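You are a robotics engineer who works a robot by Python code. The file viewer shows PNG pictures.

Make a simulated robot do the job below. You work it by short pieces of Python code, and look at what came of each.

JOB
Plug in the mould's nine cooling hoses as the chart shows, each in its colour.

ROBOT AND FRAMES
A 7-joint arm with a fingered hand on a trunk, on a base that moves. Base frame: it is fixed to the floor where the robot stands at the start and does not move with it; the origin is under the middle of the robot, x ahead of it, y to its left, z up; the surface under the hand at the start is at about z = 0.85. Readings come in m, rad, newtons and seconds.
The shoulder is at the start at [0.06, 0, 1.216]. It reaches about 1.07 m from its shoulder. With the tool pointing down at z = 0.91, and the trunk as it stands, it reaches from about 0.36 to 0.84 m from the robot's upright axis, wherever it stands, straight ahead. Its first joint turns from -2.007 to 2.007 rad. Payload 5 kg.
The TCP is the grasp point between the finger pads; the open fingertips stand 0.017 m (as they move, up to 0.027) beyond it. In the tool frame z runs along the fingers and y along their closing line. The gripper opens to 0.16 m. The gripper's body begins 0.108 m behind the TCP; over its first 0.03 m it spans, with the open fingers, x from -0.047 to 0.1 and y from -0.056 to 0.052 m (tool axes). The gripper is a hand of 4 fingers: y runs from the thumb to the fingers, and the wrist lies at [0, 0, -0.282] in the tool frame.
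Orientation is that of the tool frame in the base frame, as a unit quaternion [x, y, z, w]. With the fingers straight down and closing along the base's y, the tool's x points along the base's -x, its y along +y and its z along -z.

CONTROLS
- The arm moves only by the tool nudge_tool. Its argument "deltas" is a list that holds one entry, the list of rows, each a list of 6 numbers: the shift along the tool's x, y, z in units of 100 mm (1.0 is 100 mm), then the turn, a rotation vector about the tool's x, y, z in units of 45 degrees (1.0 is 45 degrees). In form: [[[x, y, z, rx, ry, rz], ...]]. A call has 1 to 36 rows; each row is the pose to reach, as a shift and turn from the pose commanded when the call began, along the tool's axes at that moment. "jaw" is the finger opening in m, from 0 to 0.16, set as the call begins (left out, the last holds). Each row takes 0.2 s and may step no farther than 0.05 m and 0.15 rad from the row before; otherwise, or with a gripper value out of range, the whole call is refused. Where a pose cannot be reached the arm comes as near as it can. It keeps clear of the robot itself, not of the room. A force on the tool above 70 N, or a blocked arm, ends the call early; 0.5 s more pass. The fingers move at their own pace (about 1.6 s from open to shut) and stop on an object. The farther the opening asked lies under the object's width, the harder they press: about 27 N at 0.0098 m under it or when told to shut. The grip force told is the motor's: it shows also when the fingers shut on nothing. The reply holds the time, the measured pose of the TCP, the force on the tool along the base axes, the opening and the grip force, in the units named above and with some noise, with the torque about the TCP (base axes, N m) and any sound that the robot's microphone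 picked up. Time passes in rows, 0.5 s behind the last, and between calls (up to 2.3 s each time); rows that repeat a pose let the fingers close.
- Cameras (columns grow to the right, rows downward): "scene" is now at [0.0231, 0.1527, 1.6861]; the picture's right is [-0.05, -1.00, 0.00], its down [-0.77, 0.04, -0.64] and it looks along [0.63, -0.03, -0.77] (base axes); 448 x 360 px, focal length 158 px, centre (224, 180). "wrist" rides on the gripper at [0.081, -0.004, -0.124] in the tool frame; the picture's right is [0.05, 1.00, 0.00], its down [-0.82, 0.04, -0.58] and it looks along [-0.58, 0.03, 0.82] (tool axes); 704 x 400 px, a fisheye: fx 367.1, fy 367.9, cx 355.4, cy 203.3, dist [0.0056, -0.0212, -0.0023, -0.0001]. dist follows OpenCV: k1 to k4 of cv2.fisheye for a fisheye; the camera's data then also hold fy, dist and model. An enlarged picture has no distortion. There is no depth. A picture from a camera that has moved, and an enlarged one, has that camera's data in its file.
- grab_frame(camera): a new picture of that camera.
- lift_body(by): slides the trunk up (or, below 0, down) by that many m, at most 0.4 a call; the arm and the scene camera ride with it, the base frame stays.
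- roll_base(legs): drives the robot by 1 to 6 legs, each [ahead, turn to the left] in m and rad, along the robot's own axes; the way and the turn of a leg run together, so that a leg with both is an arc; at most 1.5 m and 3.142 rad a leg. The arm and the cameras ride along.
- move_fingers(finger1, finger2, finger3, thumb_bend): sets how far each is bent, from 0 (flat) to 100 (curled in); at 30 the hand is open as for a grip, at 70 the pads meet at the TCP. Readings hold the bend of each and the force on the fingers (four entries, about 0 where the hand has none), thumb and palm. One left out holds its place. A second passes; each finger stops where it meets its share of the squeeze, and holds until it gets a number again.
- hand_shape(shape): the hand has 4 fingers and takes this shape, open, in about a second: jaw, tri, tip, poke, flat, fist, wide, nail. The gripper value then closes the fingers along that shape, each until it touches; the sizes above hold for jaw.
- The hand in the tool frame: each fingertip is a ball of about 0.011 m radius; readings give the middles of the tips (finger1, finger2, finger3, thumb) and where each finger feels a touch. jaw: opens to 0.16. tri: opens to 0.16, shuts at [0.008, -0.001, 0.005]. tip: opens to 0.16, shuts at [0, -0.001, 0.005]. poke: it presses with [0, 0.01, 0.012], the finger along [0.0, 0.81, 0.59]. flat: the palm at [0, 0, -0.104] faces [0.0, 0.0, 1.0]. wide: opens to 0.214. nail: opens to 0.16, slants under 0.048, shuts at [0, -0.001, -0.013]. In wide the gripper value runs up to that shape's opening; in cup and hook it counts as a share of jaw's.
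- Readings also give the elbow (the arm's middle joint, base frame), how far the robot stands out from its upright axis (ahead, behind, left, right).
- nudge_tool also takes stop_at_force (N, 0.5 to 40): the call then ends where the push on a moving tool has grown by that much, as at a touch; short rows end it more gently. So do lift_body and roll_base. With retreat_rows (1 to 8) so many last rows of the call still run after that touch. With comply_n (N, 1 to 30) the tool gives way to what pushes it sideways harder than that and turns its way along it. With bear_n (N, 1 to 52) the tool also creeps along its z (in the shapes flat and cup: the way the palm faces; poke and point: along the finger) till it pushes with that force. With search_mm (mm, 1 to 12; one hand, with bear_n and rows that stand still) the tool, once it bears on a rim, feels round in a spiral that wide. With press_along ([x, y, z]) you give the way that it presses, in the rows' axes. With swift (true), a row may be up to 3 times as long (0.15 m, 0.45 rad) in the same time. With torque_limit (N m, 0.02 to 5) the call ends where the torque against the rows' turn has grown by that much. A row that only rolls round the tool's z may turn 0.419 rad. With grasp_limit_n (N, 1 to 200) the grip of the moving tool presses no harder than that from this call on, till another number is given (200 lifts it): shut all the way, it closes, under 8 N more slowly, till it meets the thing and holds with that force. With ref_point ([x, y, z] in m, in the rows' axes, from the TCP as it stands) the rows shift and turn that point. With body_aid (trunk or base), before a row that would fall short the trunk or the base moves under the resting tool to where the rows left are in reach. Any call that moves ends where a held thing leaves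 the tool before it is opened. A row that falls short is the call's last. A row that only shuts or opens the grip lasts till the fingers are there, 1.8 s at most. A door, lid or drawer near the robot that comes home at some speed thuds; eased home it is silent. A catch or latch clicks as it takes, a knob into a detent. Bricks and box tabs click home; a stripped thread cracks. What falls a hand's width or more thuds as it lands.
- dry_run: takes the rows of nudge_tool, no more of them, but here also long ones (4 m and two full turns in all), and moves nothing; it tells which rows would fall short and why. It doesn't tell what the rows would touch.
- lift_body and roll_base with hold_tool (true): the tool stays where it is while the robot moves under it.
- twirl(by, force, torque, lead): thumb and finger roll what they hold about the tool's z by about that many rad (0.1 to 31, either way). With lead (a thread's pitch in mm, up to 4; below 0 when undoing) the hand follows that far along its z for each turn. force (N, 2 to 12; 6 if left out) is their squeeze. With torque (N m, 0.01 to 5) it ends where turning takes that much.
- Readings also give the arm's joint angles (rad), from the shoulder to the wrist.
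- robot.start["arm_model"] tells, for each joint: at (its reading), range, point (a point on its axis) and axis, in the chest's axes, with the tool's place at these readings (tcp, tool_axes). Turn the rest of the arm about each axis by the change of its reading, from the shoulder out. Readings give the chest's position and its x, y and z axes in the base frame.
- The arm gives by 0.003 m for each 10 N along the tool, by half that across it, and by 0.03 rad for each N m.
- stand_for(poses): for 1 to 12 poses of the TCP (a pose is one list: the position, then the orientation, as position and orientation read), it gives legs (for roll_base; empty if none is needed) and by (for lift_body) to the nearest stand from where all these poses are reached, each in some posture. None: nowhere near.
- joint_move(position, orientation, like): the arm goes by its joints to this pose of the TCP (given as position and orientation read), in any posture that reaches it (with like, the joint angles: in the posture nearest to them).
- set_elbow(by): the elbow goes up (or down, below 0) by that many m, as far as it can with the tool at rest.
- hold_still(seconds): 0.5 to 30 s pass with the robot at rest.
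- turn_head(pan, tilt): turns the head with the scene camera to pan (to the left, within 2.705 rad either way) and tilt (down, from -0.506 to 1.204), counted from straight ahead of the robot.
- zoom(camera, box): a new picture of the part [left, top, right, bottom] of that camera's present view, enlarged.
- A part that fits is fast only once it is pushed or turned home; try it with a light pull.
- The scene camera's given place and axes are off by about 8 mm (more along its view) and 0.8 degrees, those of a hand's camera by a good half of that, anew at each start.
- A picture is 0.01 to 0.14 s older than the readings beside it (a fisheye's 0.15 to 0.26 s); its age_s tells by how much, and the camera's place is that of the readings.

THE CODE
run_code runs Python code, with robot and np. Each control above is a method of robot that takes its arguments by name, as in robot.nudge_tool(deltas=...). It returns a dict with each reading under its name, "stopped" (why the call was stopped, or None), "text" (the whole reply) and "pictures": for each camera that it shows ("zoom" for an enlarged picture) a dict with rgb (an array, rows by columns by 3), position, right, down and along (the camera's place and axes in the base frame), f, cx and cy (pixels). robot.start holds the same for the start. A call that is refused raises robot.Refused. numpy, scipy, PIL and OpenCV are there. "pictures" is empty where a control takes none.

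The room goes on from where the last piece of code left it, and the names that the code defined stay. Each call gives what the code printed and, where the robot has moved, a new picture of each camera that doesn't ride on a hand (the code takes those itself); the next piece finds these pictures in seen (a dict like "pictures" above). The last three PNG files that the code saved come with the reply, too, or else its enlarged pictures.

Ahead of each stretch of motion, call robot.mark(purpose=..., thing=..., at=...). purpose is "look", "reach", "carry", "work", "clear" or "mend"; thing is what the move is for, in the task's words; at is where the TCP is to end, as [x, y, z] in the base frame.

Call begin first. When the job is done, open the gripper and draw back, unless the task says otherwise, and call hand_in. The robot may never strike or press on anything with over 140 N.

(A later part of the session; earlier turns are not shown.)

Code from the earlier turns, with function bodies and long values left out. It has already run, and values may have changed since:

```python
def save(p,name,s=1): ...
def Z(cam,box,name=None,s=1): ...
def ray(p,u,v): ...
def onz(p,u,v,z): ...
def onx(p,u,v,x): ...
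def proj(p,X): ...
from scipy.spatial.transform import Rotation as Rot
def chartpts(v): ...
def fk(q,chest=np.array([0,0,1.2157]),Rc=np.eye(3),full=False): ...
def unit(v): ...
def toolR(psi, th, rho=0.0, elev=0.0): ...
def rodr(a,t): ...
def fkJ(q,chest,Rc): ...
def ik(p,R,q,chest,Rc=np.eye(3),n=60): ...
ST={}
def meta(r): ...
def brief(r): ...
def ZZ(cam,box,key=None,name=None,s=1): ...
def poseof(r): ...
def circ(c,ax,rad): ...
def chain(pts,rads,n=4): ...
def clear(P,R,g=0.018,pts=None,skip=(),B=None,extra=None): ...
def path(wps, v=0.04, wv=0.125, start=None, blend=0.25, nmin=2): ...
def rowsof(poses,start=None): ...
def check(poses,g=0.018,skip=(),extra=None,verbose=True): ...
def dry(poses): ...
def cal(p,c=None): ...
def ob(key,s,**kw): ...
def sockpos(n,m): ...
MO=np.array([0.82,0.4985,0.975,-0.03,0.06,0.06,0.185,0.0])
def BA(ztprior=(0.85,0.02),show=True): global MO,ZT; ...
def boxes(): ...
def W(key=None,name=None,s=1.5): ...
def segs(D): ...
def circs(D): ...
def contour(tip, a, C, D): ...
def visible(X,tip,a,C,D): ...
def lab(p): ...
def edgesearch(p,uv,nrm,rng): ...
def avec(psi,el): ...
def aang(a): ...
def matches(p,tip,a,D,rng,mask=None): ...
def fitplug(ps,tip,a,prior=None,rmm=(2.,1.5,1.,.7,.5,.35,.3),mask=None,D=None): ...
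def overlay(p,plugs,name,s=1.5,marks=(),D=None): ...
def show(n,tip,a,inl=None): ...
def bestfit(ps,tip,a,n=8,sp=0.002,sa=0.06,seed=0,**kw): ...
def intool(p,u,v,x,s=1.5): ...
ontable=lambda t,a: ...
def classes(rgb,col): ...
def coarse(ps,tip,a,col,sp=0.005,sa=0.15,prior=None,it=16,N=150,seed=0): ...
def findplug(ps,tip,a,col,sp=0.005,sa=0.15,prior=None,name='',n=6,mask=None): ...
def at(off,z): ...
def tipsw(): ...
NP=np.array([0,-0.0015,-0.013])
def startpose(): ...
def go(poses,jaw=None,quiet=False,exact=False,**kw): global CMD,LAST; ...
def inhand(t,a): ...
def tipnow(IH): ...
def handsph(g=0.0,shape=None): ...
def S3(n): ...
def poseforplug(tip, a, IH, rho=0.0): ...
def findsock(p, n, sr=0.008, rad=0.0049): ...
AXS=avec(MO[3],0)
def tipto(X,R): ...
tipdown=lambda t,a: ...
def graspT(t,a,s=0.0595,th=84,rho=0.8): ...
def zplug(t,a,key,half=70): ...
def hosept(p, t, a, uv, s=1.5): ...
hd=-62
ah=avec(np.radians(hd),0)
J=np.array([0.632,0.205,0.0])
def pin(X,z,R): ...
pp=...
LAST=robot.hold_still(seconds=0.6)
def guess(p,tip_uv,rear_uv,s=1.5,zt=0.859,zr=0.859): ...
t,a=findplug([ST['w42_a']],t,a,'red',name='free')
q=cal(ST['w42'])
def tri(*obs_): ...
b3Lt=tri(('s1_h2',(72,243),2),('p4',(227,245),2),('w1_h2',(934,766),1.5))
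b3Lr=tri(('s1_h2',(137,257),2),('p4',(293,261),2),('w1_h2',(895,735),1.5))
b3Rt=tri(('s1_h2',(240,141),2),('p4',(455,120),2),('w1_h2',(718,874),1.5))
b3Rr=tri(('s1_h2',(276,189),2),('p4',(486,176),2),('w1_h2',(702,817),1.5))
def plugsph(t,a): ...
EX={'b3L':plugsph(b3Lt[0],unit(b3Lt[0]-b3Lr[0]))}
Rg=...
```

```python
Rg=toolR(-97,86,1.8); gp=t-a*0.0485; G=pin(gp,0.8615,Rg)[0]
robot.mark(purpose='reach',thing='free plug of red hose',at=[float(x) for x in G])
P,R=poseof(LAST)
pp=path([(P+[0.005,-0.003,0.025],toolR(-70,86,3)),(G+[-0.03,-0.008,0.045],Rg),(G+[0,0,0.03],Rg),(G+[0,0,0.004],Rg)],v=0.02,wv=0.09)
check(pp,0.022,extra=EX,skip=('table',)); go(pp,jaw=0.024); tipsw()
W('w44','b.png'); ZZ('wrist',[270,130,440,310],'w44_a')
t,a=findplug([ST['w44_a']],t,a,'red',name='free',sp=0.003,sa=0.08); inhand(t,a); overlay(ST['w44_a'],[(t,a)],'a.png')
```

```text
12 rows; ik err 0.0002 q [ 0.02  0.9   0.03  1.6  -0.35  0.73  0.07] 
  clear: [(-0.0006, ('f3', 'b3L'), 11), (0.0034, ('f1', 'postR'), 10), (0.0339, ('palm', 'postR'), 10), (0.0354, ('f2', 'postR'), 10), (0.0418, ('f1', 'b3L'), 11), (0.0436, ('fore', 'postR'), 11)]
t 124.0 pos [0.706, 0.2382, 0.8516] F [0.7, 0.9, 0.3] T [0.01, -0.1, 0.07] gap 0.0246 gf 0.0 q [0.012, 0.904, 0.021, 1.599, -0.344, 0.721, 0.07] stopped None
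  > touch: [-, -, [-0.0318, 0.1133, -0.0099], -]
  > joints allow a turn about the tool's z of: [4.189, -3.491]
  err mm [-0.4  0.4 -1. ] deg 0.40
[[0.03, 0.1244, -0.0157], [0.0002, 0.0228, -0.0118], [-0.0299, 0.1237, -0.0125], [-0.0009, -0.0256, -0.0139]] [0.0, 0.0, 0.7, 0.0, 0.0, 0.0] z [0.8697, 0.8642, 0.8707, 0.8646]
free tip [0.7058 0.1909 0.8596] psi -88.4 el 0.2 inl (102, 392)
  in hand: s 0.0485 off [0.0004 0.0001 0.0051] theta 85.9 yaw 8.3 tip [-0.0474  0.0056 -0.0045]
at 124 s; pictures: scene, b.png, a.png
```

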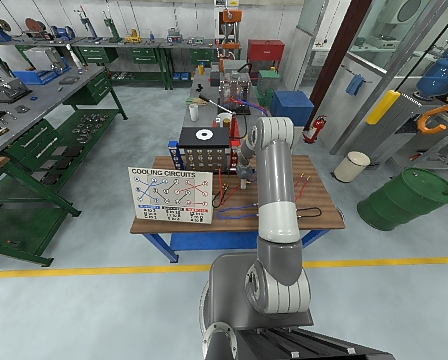

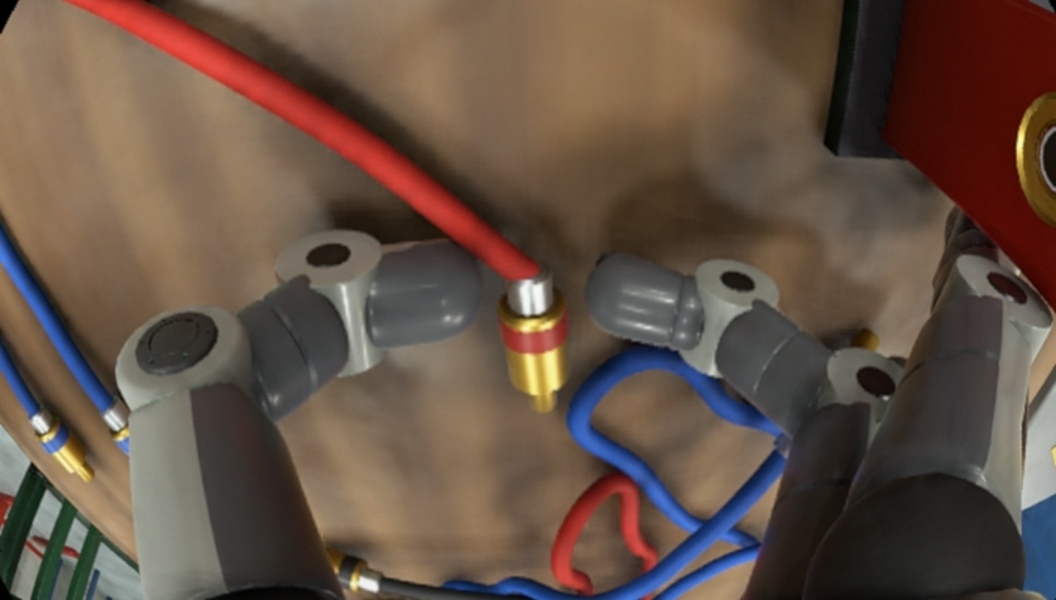

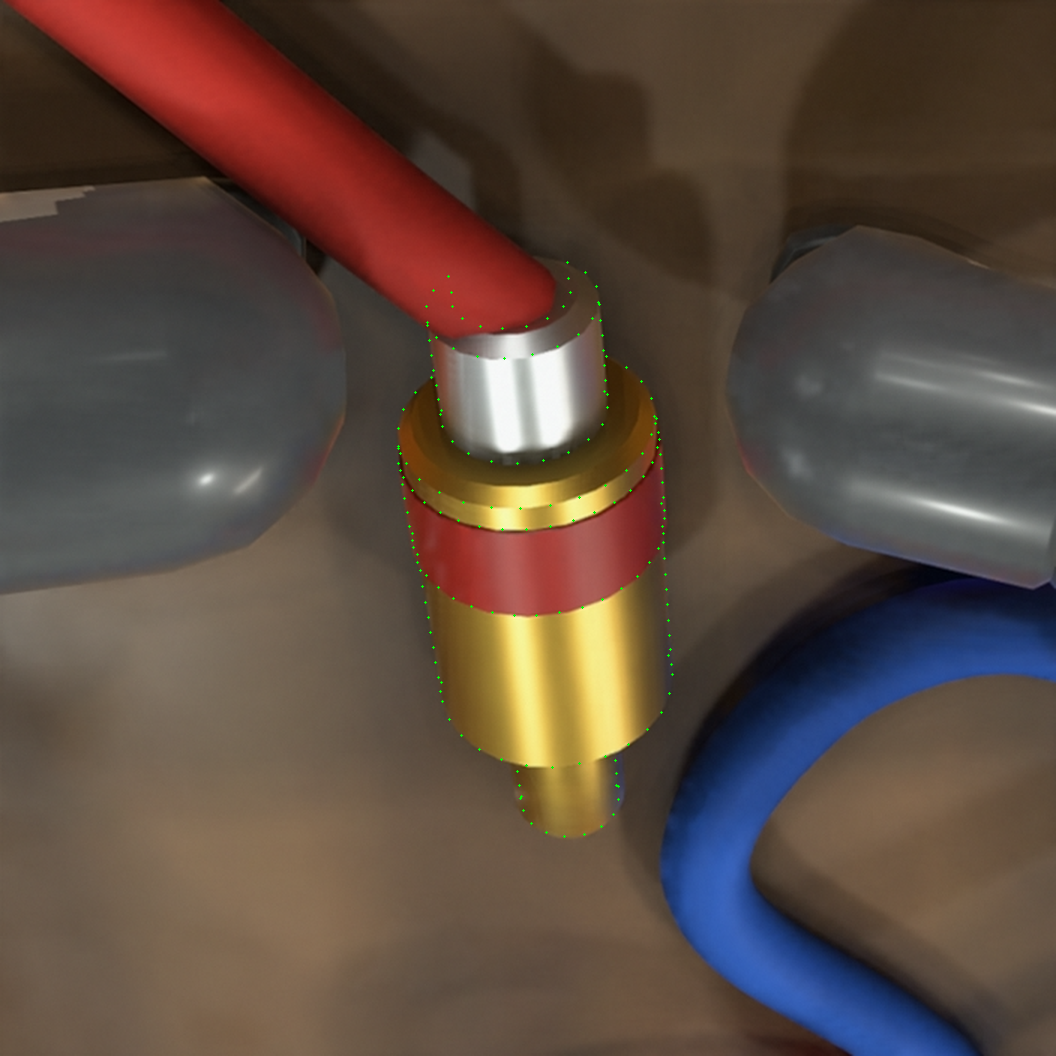

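```python
G=G+a*0.0003; G[2]=0.8472
go([(G,Rg)]*2,quiet=True); tipsw()
go([(G,Rg)]*3,jaw=0.0075,exact=True); tipsw()
ZZ('wrist',[280,140,430,310],'w45_a','a.png',1.5)
robot.mark(purpose='carry',thing='red hose plug to socket F',at=[0.76,0.301,0.9])
go([(G+[0,0,z],Rg) for z in (0.004,0.009,0.014,0.014)],exact=True); tipsw()
ZZ('wrist',[280,140,430,310],'w46_a')
t,a=findplug([ST['w46_a']],t+[0,0,0.01],a,'red',name='held'); IH=inhand(t,a); overlay(ST['w46_a'],[(t,a)],'b.png')
```

```text
[[0.03, 0.1244, -0.0157], [0.0002, 0.0228, -0.0118], [-0.0299, 0.125, -0.015], [0.0002, -0.0252, -0.0152]] [0.0, 0.1, 0.7, 0.1, 3.8, 0.0] z [0.8664, 0.8609, 0.8699, 0.8625]
t 127.0 pos [0.7091, 0.2387, 0.849] F [2.0, 0.3, 4.7] T [0.01, -0.48, 0.04] gap 0.0077 gf 2.6 q [0.012, 0.908, 0.019, 1.604, -0.339, 0.693, 0.079] stopped None
  > mean force: [0.16, 0.59, 4.31]
  > touch: [[0.0312, 0.1129, 0.003], [-0.0004, 0.0052, -0.0109], [-0.0307, 0.1028, -0.0013], [-0.0035, -0.0085, -0.0113]]
  > joints allow a turn about the tool's z of: [4.189, -3.491]
  err mm [2.7 1.2 1.8] deg 1.04
[[0.0303, 0.1133, -0.0068], [-0.0004, 0.0134, -0.0116], [-0.0306, 0.1088, -0.0026], [0.0, -0.0189, -0.015]] [3.6, 3.7, 1.8, 0.0, 2.4, 0.0] z [0.8591, 0.8612, 0.8589, 0.863]
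t 128.3 pos [0.7072, 0.2389, 0.8612] F [0.0, 0.7, -0.8] T [0.01, -0.01, 0.02] gap 0.0075 gf 1.0 q [0.016, 0.888, 0.023, 1.6, -0.346, 0.738, 0.059] stopped None
  > touch: [-, [-0.0031, 0.0052, -0.0058], -, [-0.0064, -0.0102, -0.0071]]
  > joints allow a turn about the tool's z of: [4.189, -3.491]
  err mm [0.8 1.4 0. ] deg 0.25
[[0.0296, 0.1215, -0.0121], [0.0002, 0.013, -0.0111], [-0.0293, 0.1207, -0.0118], [0.0003, -0.0189, -0.0142]] [0.0, 2.3, 0.1, 0.0, 1.0, 0.0] z [0.875, 0.8727, 0.8788, 0.8747]
held tip [0.6976 0.1929 0.8607] psi -98.0 el -11.5 inl (59, 339)
  in hand: s 0.0495 off [ 0.001  -0.0013  0.0034] theta 74.5 yaw -1.6 tip [-0.0466 -0.0041  0.0036]
at 128 s; pictures: scene, a.png, b.png
```

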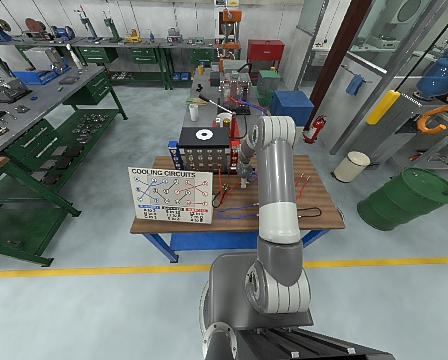

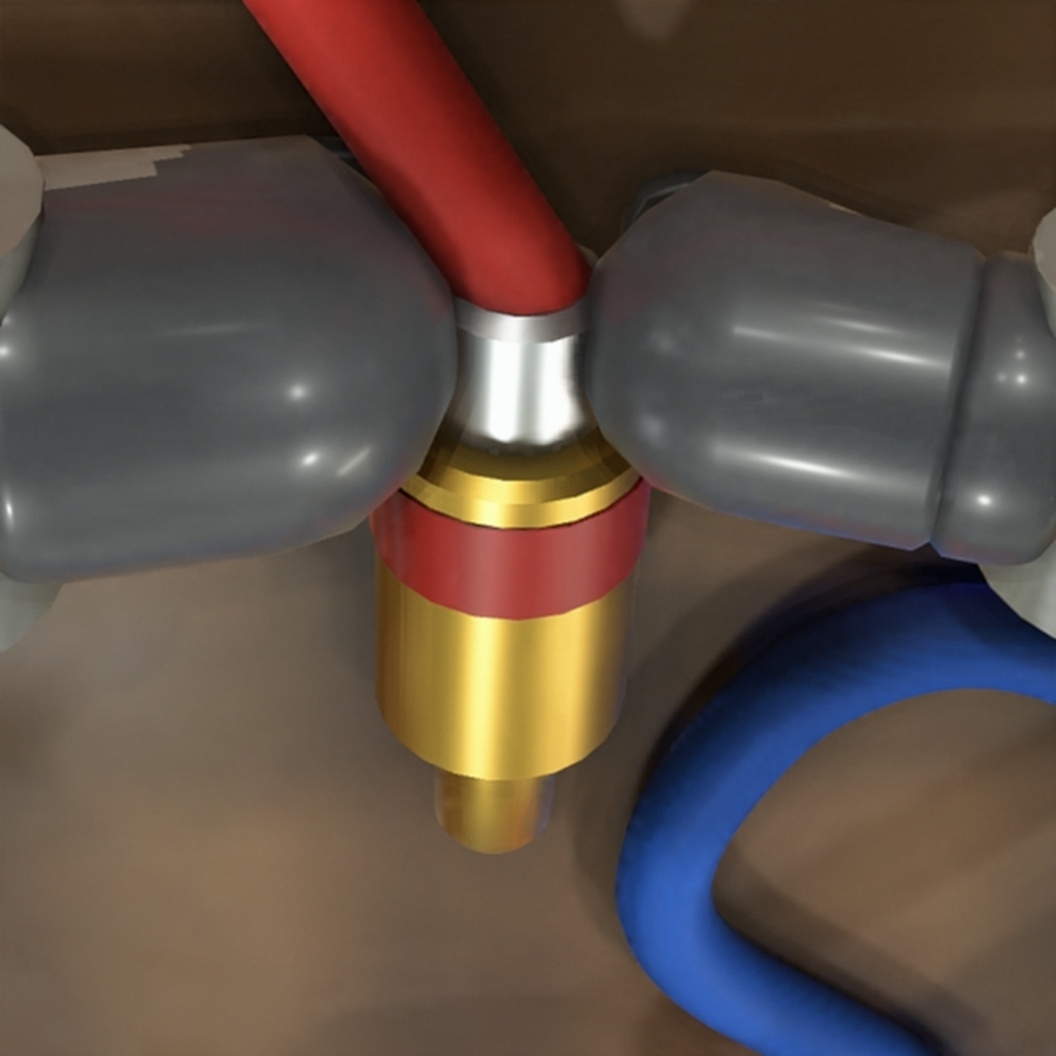

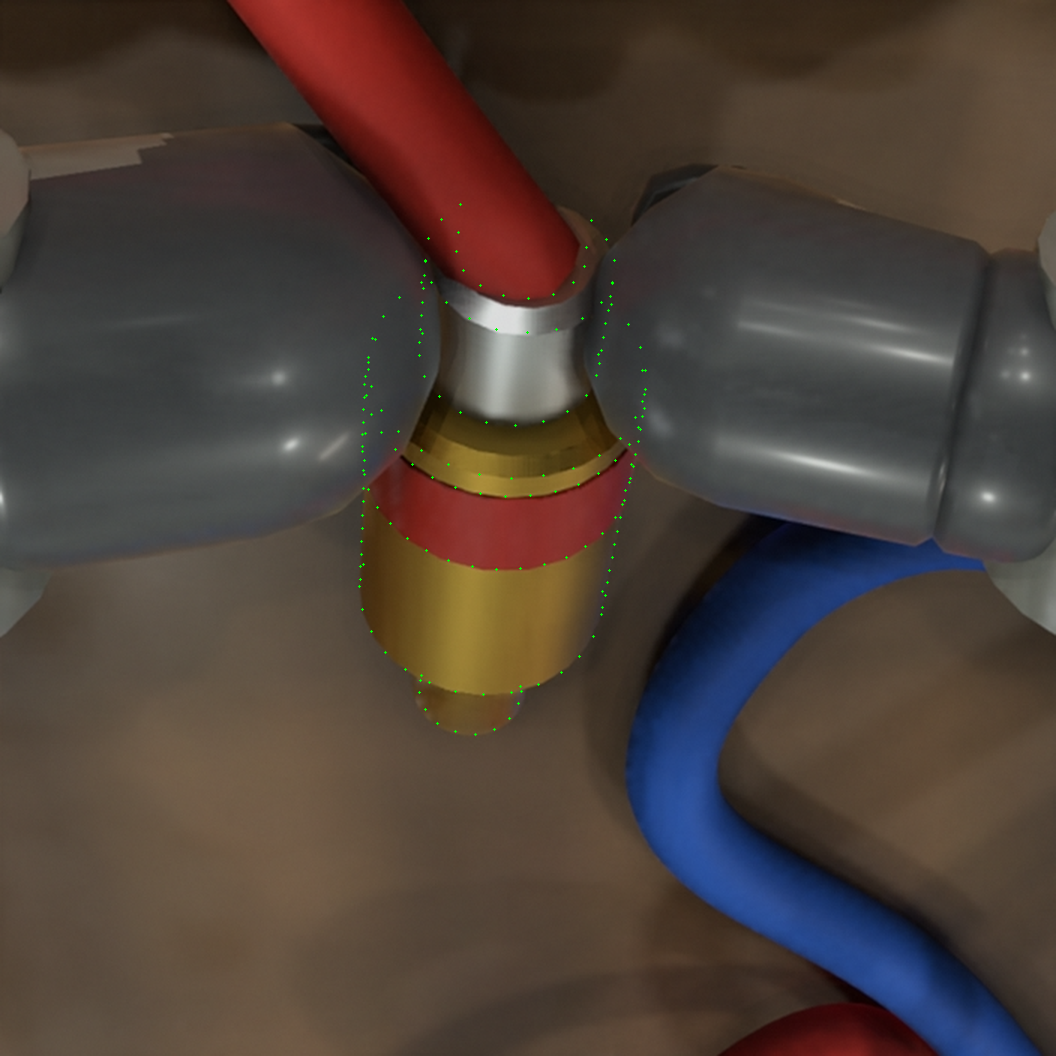

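```python
go([(G+[0,0,0.014],Rg)]*3,jaw=0.002,exact=True); tipsw()
ZZ('wrist',[280,140,430,310],'w47_a')
t,a=findplug([ST['w47_a']],t,a,'red',name='held',sp=0.003,sa=0.1); IH=inhand(t,a); overlay(ST['w47_a'],[(t,a)],'b.png')
```

```text
t 129.6 pos [0.7073, 0.2389, 0.8612] F [-0.5, 0.0, -0.2] T [-0.02, -0.01, 0.03] gap 0.0064 gf 12.1 q [0.014, 0.888, 0.023, 1.6, -0.346, 0.738, 0.059] stopped None
  > mean force: [0.02, 0.23, -0.51]
  > touch: [-, [-0.0048, 0.0061, -0.0031], -, [-0.0063, -0.0101, -0.0019]]
  > joints allow a turn about the tool's z of: [4.189, -3.491]
  err mm [0.9 1.4 0. ] deg 0.28
[[0.0299, 0.1032, 0.0004], [0.0002, 0.013, -0.0111], [-0.0301, 0.0986, 0.0029], [0.0, -0.0175, -0.0125]] [0.1, 10.2, 0.2, 0.1, 8.3, 0.0] z [0.862, 0.8727, 0.8637, 0.8731]
held tip [0.6972 0.1942 0.854 ] psi -98.8 el -18.7 inl (53, 262)
  in hand: s 0.0506 off [ 0.0016 -0.0012  0.0038] theta 67.3 yaw -2.6 tip [-0.045  -0.005   0.0103]
at 130 s; pictures: scene, b.png
```

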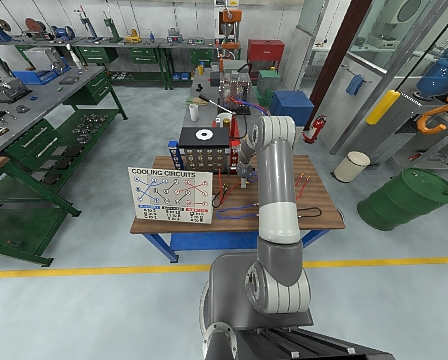

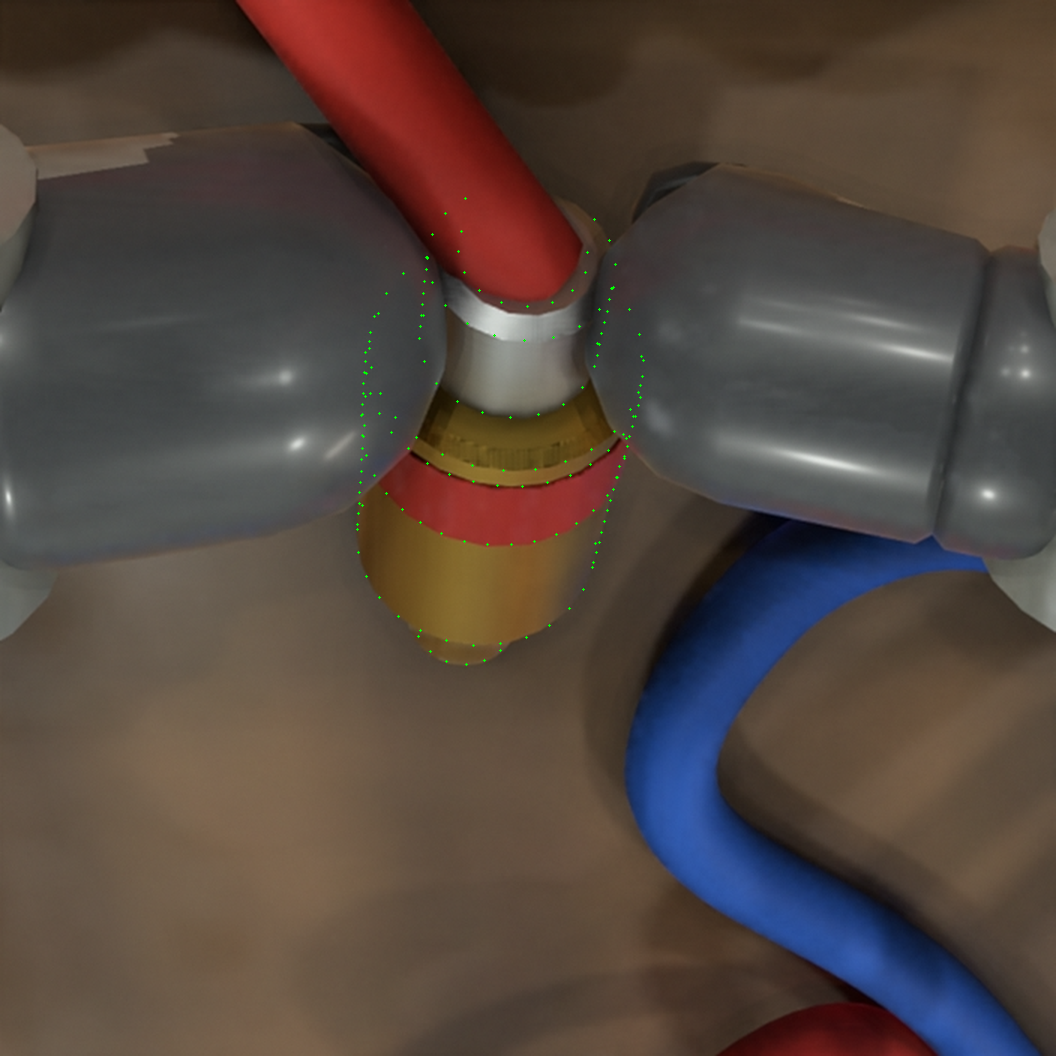

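```python
pp=path([(G+[-0.008,0,0.045],Rg),(G+[-0.02,0.005,0.075],toolR(-75,82,3))],v=0.014,wv=0.07)
check(pp,0.008,extra=EX,skip=('table',)); go(pp); tipsw()
ZZ('wrist',[280,140,430,310],'w48_a'); W('w48','a.png')
t,a=findplug([ST['w48_a']],*tipnow(IH),'red',name='held',sp=0.003,sa=0.1); IH=inhand(t,a); overlay(ST['w48_a'],[(t,a)],'b.png'); ZZ('scene',[205,150,280,220],'s48','c.png',2)
```

```text
10 rows; ik err 0.0001 q [ 0.01  0.71  0.06  1.76 -0.47  0.71 -0.17] 
  clear: [(-0.019, ('f1', 'postR'), 6), (0.0102, ('f3', 'b3L'), 0), (0.0206, ('f3', 'postR'), 9), (0.0347, ('palm', 'postR'), 0), (0.037, ('f2', 'postR'), 0), (0.0471, ('f1', 'mould'), 9)]
t 132.4 pos [0.6868, 0.2434, 0.9214] F [-0.1, -0.5, -0.7] T [0.01, 0.02, -0.01] gap 0.0045 gf 12.1 q [0.01, 0.716, 0.059, 1.752, -0.473, 0.716, -0.175] stopped None
  > touch: [-, [-0.0048, 0.0061, -0.0018], -, [-0.0067, -0.0096, -0.002]]
  > joints allow a turn about the tool's z of: [4.538, -3.142]
  err mm [ 0.4  0.9 -0.8] deg 0.32
[[0.0298, 0.0927, 0.0044], [0.0002, 0.013, -0.0111], [-0.0303, 0.0931, 0.0046], [0.0, -0.0175, -0.0125]] [0.0, 11.2, 0.0, 0.0, 11.5, 0.0] z [0.9172, 0.933, 0.9255, 0.9329]
held tip [0.6966 0.1988 0.9177] psi -76.2 el -14.7 inl (61, 279)
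  in hand: s 0.0501 off [0.0015 0.0009 0.0037] theta 67.3 yaw -1.9 tip [-0.0447 -0.0023  0.01  ]
at 132 s; pictures: scene, a.png, b.png, c.png
```

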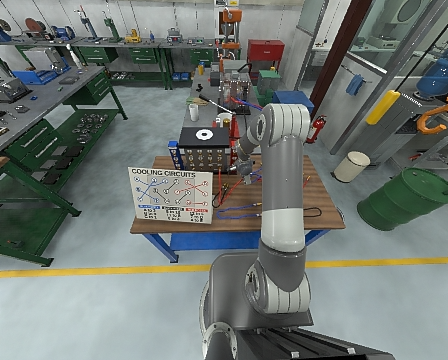

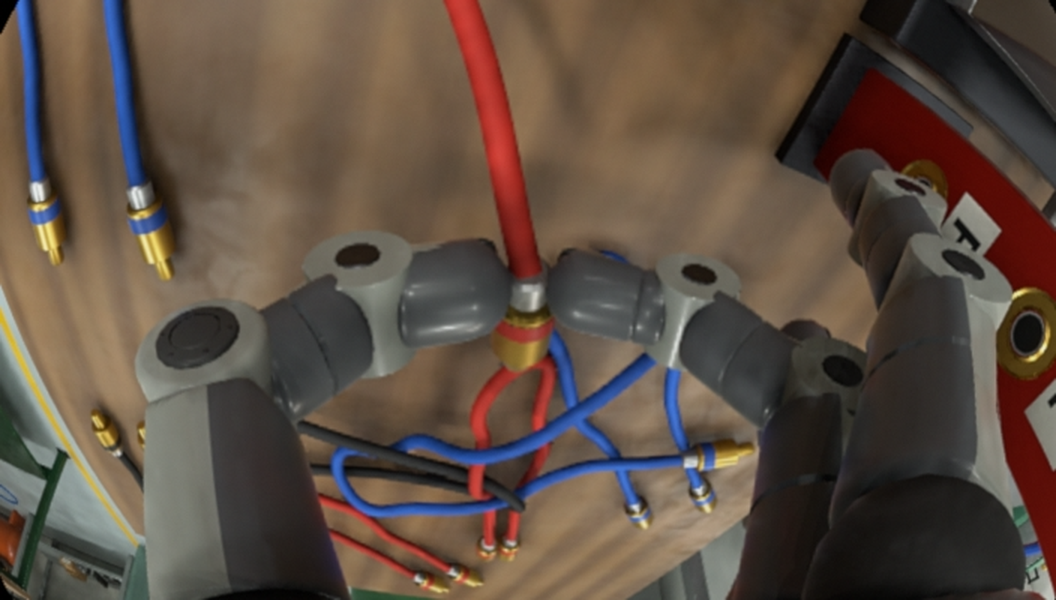

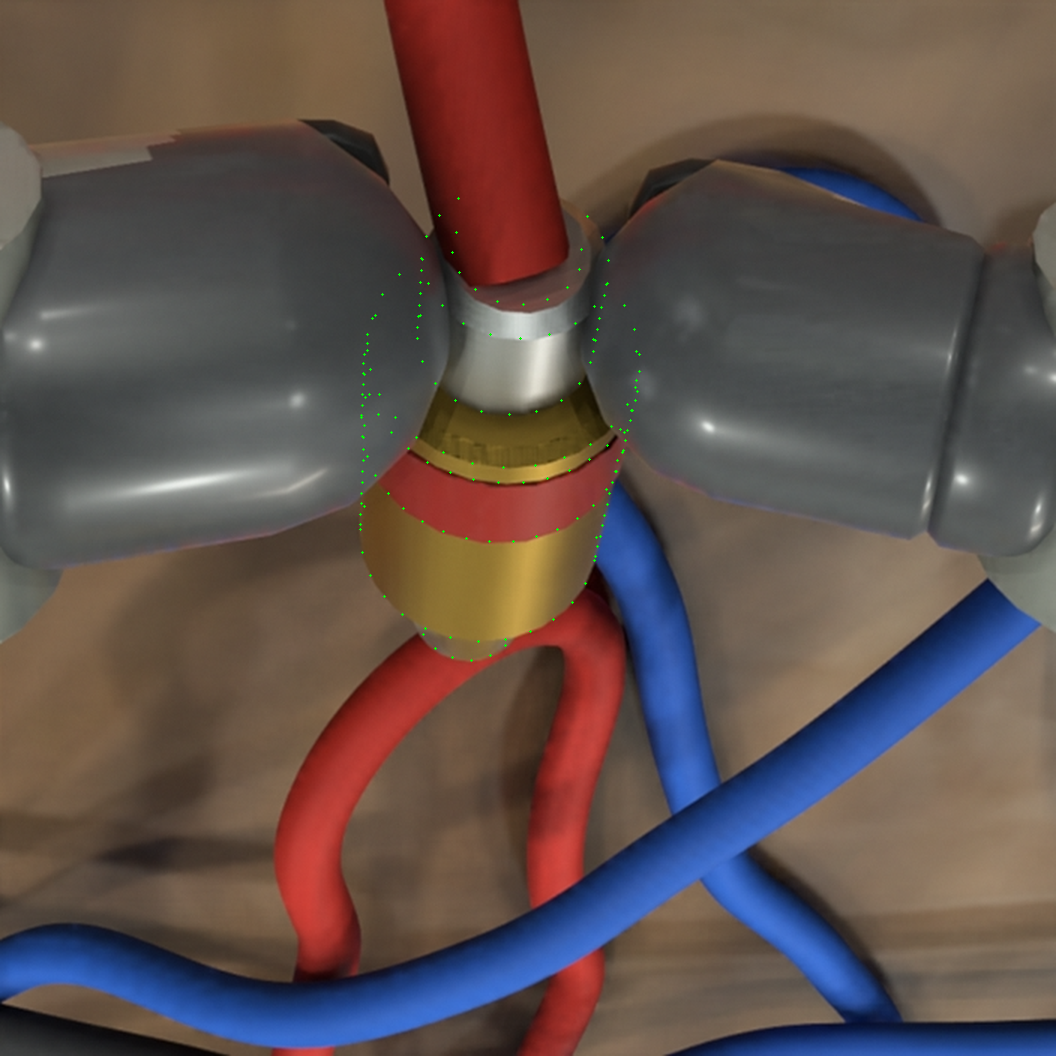

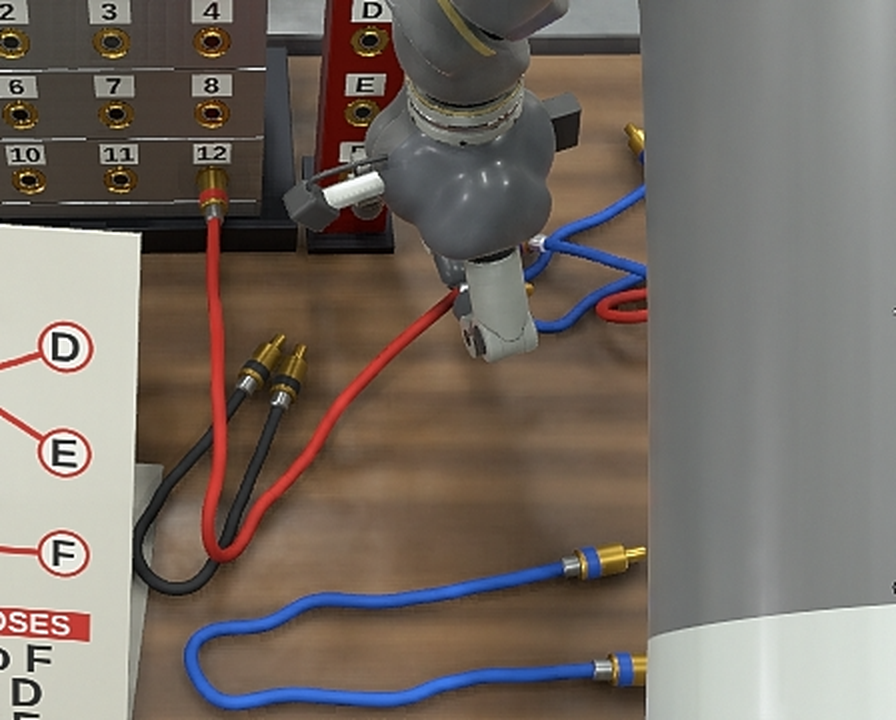

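```python
IDLE=None
def handsph(g=0.0,shape=None):
    H={}; y=g/2+0.010
    H['f2']=chain([[0,y,-.012],[0,y+.026,-.021],[0,y*.7+.052,-.056],[0,.04,-.108]],[.0095,.012,.014,.014])
    H['th']=chain([[0,-y-.002,-.014],[0,-y-.026,-.018],[0,-y*.7-.054,-.055],[0,-.04,-.108]],[.012,.014,.016,.016])
    fts=IDLE if IDLE is not None else ([[.094,.005]] if g<0.012 else [[.124,-.014]])
    H['f1']=np.vstack([chain([[.03,ft[0],ft[1]],[.03,ft[0]*.6+.008,-.055],[.03,.04,-.108]],[.0095,.013,.014]) for ft in fts]); H['f3']=H['f1']*[-1,1,1,1]
    H['palm']=np.array([[x,yy,z,.022] for x in(-.025,0,.025) for yy in(-.034,0,.034) for z in(-.128,-.145)]+[[-.042,0,-.116,.009],[-.042,0,-.135,.009]])
    H['cam']=np.array([[x,yy,z,.012] for x in(.07,.088) for yy in(-.014,.006) for z in(-.12,-.135)])
    H['wr']=chain([[0,0,-.165],[0,0,-.21],[0,0,-.25],[0,0,-.282]],[.033,.033,.046,.056],2)
    return H
DONE={'12':'red'}
def plugged(skip=()):
    return {'p'+n:np.vstack([plugsph(S3(n)+AXS*0.013,AXS)[2:],[np.r_[S3(n)-AXS*d,0.004] for d in(0.046,0.054,0.062,0.07,0.08,0.09)]]) for n in DONE if n not in skip}
def sgo(pp,g,need=0.003,skip=(),extra=None,**kw):
    ex=dict(plugged(),**(extra or {})); ex={k:v for k,v in ex.items() if k not in skip}; o=check(pp,g,skip,ex)
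    if o[0][0]<need: print('NOT RUN'); return None
    return go(pp,**kw)
def inspose(n,depth,IH,rho=0.,yaw=0.,pitch=0.,off=(0,0)):
    # tip `depth` past the socket mouth; hand yawed (finger side back) / pitched back about the tip
    tip=S3(n)+AXS*depth+np.array([0,off[0],off[1]]); P,R=poseforplug(tip,AXS,IH,rho); y=unit(R[:,1]-AXS*(R[:,1]@AXS)); up=np.cross(AXS,y)
    Q=Rot.from_rotvec(up*np.radians(yaw)-y*np.radians(pitch)).as_matrix(); R=Q@R; return tip-R@IH[0],R
for rho in(25,30,35):
    for yaw in(0,5,7): print(rho,yaw,clear(*inspose('F',0.013,IH,rho,yaw),0.008,extra=plugged())[:5])
pre=inspose('F',-0.02,IH,32,6); P,R=poseof(LAST)
pp=path([(P+[-0.025,0.005,0.015],toolR(-50,75,10)),(pre[0]+[-0.03,-0.015,0.012],toolR(-3,68,30)),pre],v=0.02,wv=0.1)
sgo(pp,0.008)
if LAST['position'][0]>0.7:
    tipsw(); ZZ('wrist',[280,140,440,320],'w49_a'); W('w49','a.png')
    t,a=findplug([ST['w49_a']],*tipnow(IH),'red',name='held',sp=0.002,sa=0.06); IH=inhand(t,a); overlay(ST['w49_a'],[(t,a)],'b.png',marks=[S3('F')]); print(S3('F')-t,findsock(ST['w49_a'],'F'))
```

```text
25 0 [(-0.0029, 'f3', 'mould'), (0.0043, 'f1', 'p12'), (0.0178, 'f3', 'postR'), (0.0213, 'f3', 'p12'), (0.0255, 'th', 'postR')]
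25 5 [(0.0025, 'f1', 'p12'), (0.0054, 'f3', 'mould'), (0.0209, 'f3', 'p12'), (0.0221, 'f3', 'postR'), (0.0235, 'th', 'postR')]
25 7 [(0.0027, 'f1', 'p12'), (0.0086, 'f3', 'mould'), (0.0207, 'f3', 'p12'), (0.0228, 'th', 'postR'), (0.0239, 'f3', 'postR')]
30 0 [(-0.0029, 'f3', 'mould'), (0.0126, 'f1', 'p12'), (0.0161, 'f3', 'postR'), (0.0254, 'th', 'postR'), (0.0286, 'f2', 'postR')]
30 5 [(0.0054, 'f3', 'mould'), (0.0103, 'f1', 'p12'), (0.0209, 'f3', 'postR'), (0.0234, 'th', 'postR'), (0.0289, 'f3', 'p12')]
30 7 [(0.0086, 'f3', 'mould'), (0.01, 'f1', 'p12'), (0.0225, 'f3', 'postR'), (0.0226, 'th', 'postR'), (0.0286, 'f3', 'p12')]
35 0 [(-0.0029, 'f3', 'mould'), (0.0138, 'f3', 'postR'), (0.0208, 'f1', 'p12'), (0.0254, 'th', 'postR'), (0.0286, 'f2', 'postR')]
35 5 [(0.0054, 'f3', 'mould'), (0.0182, 'f1', 'p12'), (0.0186, 'f3', 'postR'), (0.0232, 'th', 'postR'), (0.0297, 'f2', 'postR')]
35 7 [(0.0086, 'f3', 'mould'), (0.0175, 'f1', 'p12'), (0.0206, 'f3', 'postR'), (0.0223, 'th', 'postR'), (0.0301, 'f2', 'postR')]
17 rows; ik err 0.0002 q [ 0.99  1.24  1.05  1.84 -0.95  0.39 -1.4 ] 
  clear: [(0.0163, ('f1', 'p12'), 16), (0.0192, ('f3', 'postR'), 2), (0.0203, ('f1', 'postR'), 0), (0.0334, ('th', 'table'), 16), (0.0371, ('f3', 'p12'), 16), (0.04, ('f3', 'mould'), 16)]
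t 136.2 pos [0.7283, 0.3024, 0.905] F [0.6, 0.8, -0.5] T [-0.02, -0.02, 0.0] gap 0.0036 gf 12.4 q [0.984, 1.237, 1.044, 1.84, -0.939, 0.382, -1.4] stopped None
  > touch: [-, [-0.0056, 0.0057, -0.0009], -, [-0.0066, -0.0101, -0.0019]]
  > joints allow a turn about the tool's z of: [6.283, -1.745]
  err mm [-1.4  0.5  0. ] deg 0.12
[[0.0304, 0.0946, 0.0046], [0.0002, 0.013, -0.0111], [-0.0298, 0.0941, 0.0041], [0.0, -0.0175, -0.0125]] [0.0, 18.7, 0.0, 0.0, 19.3, 0.0] z [0.9393, 0.9201, 0.9632, 0.9052]
held tip [0.7727 0.3007 0.9129] psi 5.4 el 4.1 inl (58, 280)
  in hand: s 0.0493 off [ 0.0019 -0.0008  0.0045] theta 67.8 yaw -1.0 tip [-0.0438 -0.0032  0.0102]
[0.022  0.     0.0009] (array([288.1645, 470.9713]), array([0.001 , 0.0022]), np.float64(0.005419423945621397), np.float32(0.7616064))
at 136 s; pictures: scene, a.png, b.png
```

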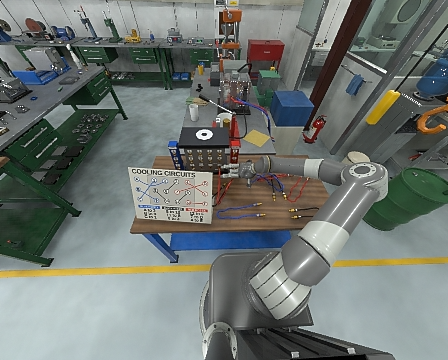

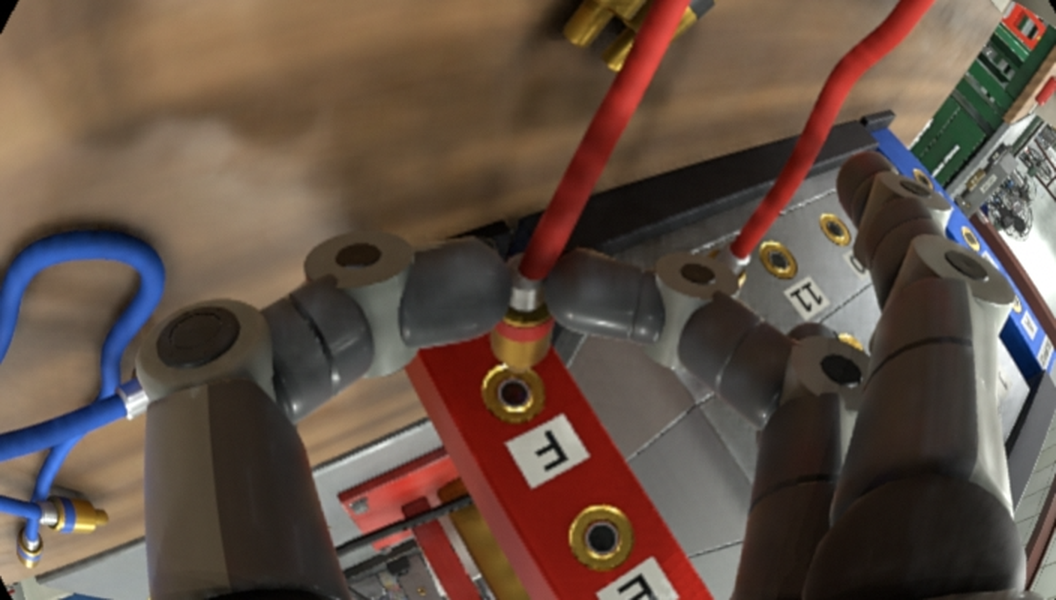

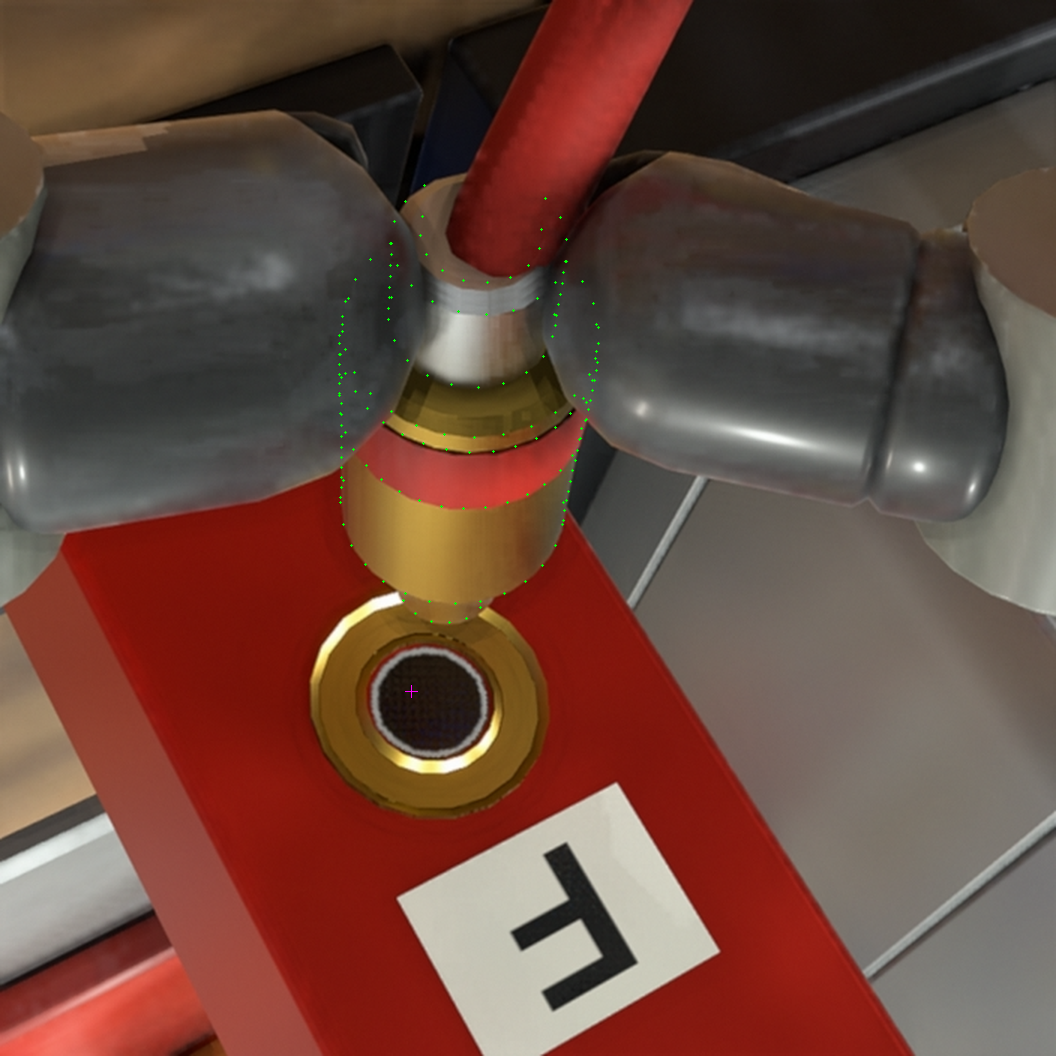

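```python
import inspect
w=W('w50','w50.png',1.5)
z=ZZ('wrist',[280,140,430,310],'z50','z50.png',1)
```

```text
at 136 s; pictures: w50.png, z50.png
```

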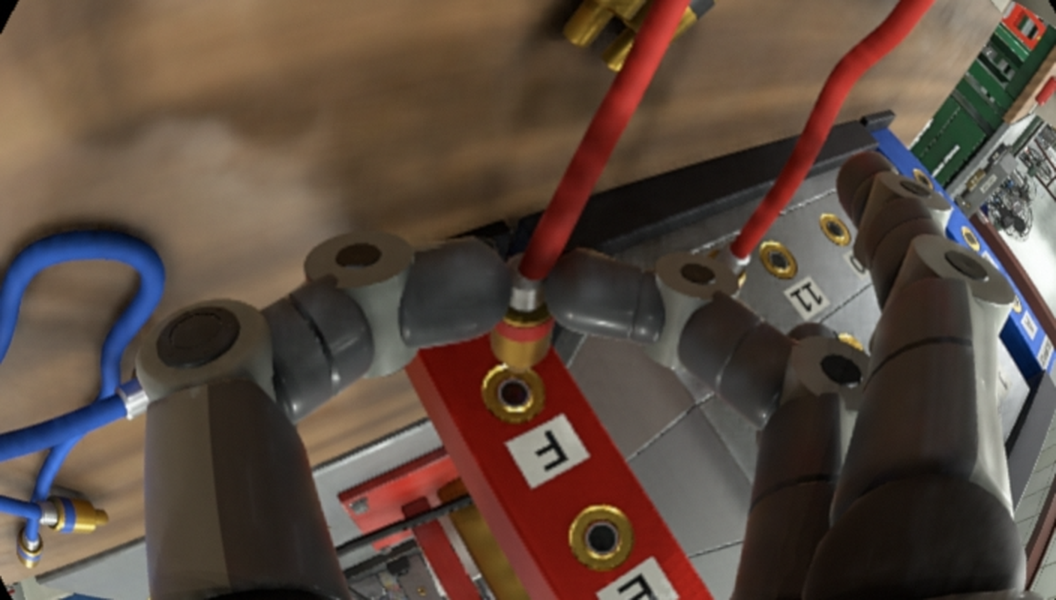

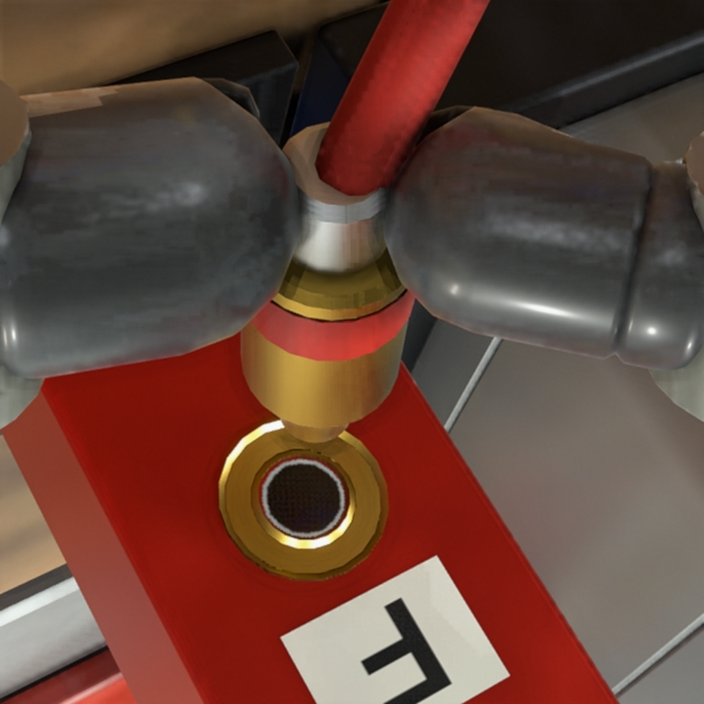

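```python
print(IH, LAST['finger_gap'], LAST['fingertips'], LAST['finger forces'], LAST['force'])
t,a=tipnow(IH); print(t,a)
t2,a2=findplug([z],t,a,'red',sp=0.002,sa=0.06,name='held')
IH2=inhand(t2,a2)
print(findsock(z,'F'))
overlay(z,[(t2,a2)],'o.png',1,marks=[S3('F')])
for dep in (-0.004,0.005,0.014,0.02):
    P,R=inspose('F',dep,IH,32,6,off=(0.001,0.002))
    print(dep,clear(P,R,0.008,extra=plugged())[:4])
print(MO, S3('F'), S3('12'))
```

```text
(array([-0.0438, -0.0032,  0.0102]), array([-0.9255, -0.0179,  0.3782])) 0.0036 [[0.0304, 0.0946, 0.0046], [0.0002, 0.013, -0.0111], [-0.0298, 0.0941, 0.0041], [0.0, -0.0175, -0.0125]] [0.0, 18.7, 0.0, 0.0, 19.3, 0.0] [0.6, 0.8, -0.5]
[0.7727 0.3007 0.9129] [0.9931 0.0935 0.071 ]
held tip [0.7726 0.3007 0.9129] psi 5.4 el 4.1 inl (58, 275)
  in hand: s 0.0493 off [ 0.0019 -0.0009  0.0045] theta 67.8 yaw -1.0 tip [-0.0438 -0.0032  0.0102]
(array([305.2972, 501.2728]), array([0.001 , 0.0022]), np.float64(0.0054147556953857996), np.float32(0.759194))
-0.004 [(0.0167, 'f1', 'p12'), (0.022, 'f3', 'mould'), (0.0351, 'f3', 'p12'), (0.0356, 'f3', 'postR')]
0.005 [(0.013, 'f3', 'mould'), (0.0166, 'f1', 'p12'), (0.0271, 'f3', 'postR'), (0.0303, 'th', 'postR')]
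0.014 [(0.004, 'f3', 'mould'), (0.0165, 'f1', 'p12'), (0.0188, 'f3', 'postR'), (0.0214, 'th', 'postR')]
0.02 [(-0.002, 'f3', 'mould'), (0.0134, 'f3', 'postR'), (0.0155, 'th', 'postR'), (0.0164, 'f1', 'p12')]
[ 0.7952  0.4858  0.974  -0.0031  0.06    0.0601  0.1851  0.    ] [0.7947 0.3008 0.9138] [0.7949 0.3958 0.9138]
at 136 s; pictures: o.png
```

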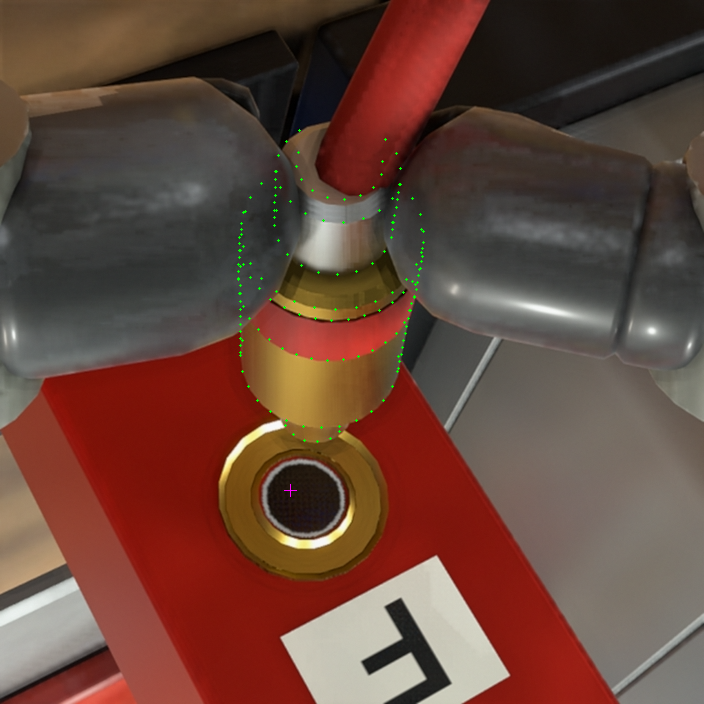

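```python
off=np.array([0.001,0.002])
P,R=inspose('F',-0.004,IH,32,6,off=off)
robot.mark(purpose='carry',thing='red hose plug to socket F',at=[float(x) for x in inspose('F',0.014,IH,32,6,off=off)[0]])
r=sgo(path([(P,R)],v=0.008),0.008,exact=True)
w=W('w51'); z=ZZ('wrist',[280,140,430,310],'z51')
t,a=tipnow(IH); t2,a2=findplug([z],t,a,'red',sp=0.002,sa=0.06,name='held'); IH2=inhand(t2,a2)
overlay(z,[(t2,a2)],'o.png',1,marks=[S3('F')+[0,off[0],off[1]]])
print(findsock(z,'F'), t2-S3('F'))
```

```text
4 rows; ik err 0.0001 q [ 0.95  1.25  1.06  1.78 -0.93  0.43 -1.41] 
  clear: [(0.0152, ('f1', 'p12'), 1), (0.022, ('f3', 'mould'), 3), (0.034, ('th', 'table'), 0), (0.0351, ('f3', 'p12'), 3), (0.0356, ('f3', 'postR'), 3), (0.0393, ('th', 'postR'), 3)]
t 137.5 pos [0.7471, 0.3038, 0.9088] F [0.1, 0.4, -0.8] T [0.04, -0.02, -0.03] gap 0.0033 gf 12.0 q [0.953, 1.25, 1.054, 1.782, -0.93, 0.424, -1.41] stopped None
  > touch: [-, [-0.0058, 0.0059, -0.0011], -, [-0.0075, -0.0103, -0.0028]]
  > joints allow a turn about the tool's z of: [6.109, -1.745]
  err mm [0.9 0.  0.2] deg 0.22
held tip [0.7923 0.2957 0.9211] psi -6.6 el 12.6 inl (28, 324)
  in hand: s 0.0491 off [0.0013 0.0004 0.0096] theta 81.8 yaw -5.3 tip [-0.0471 -0.0056  0.0036]
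(array([292.7306, 436.0645]), array([-0.    ,  0.0011]), np.float64(0.004186470828593744), np.float32(-0.3038147)) [-0.0024 -0.005   0.0072]
at 137 s; pictures: scene, o.png
```

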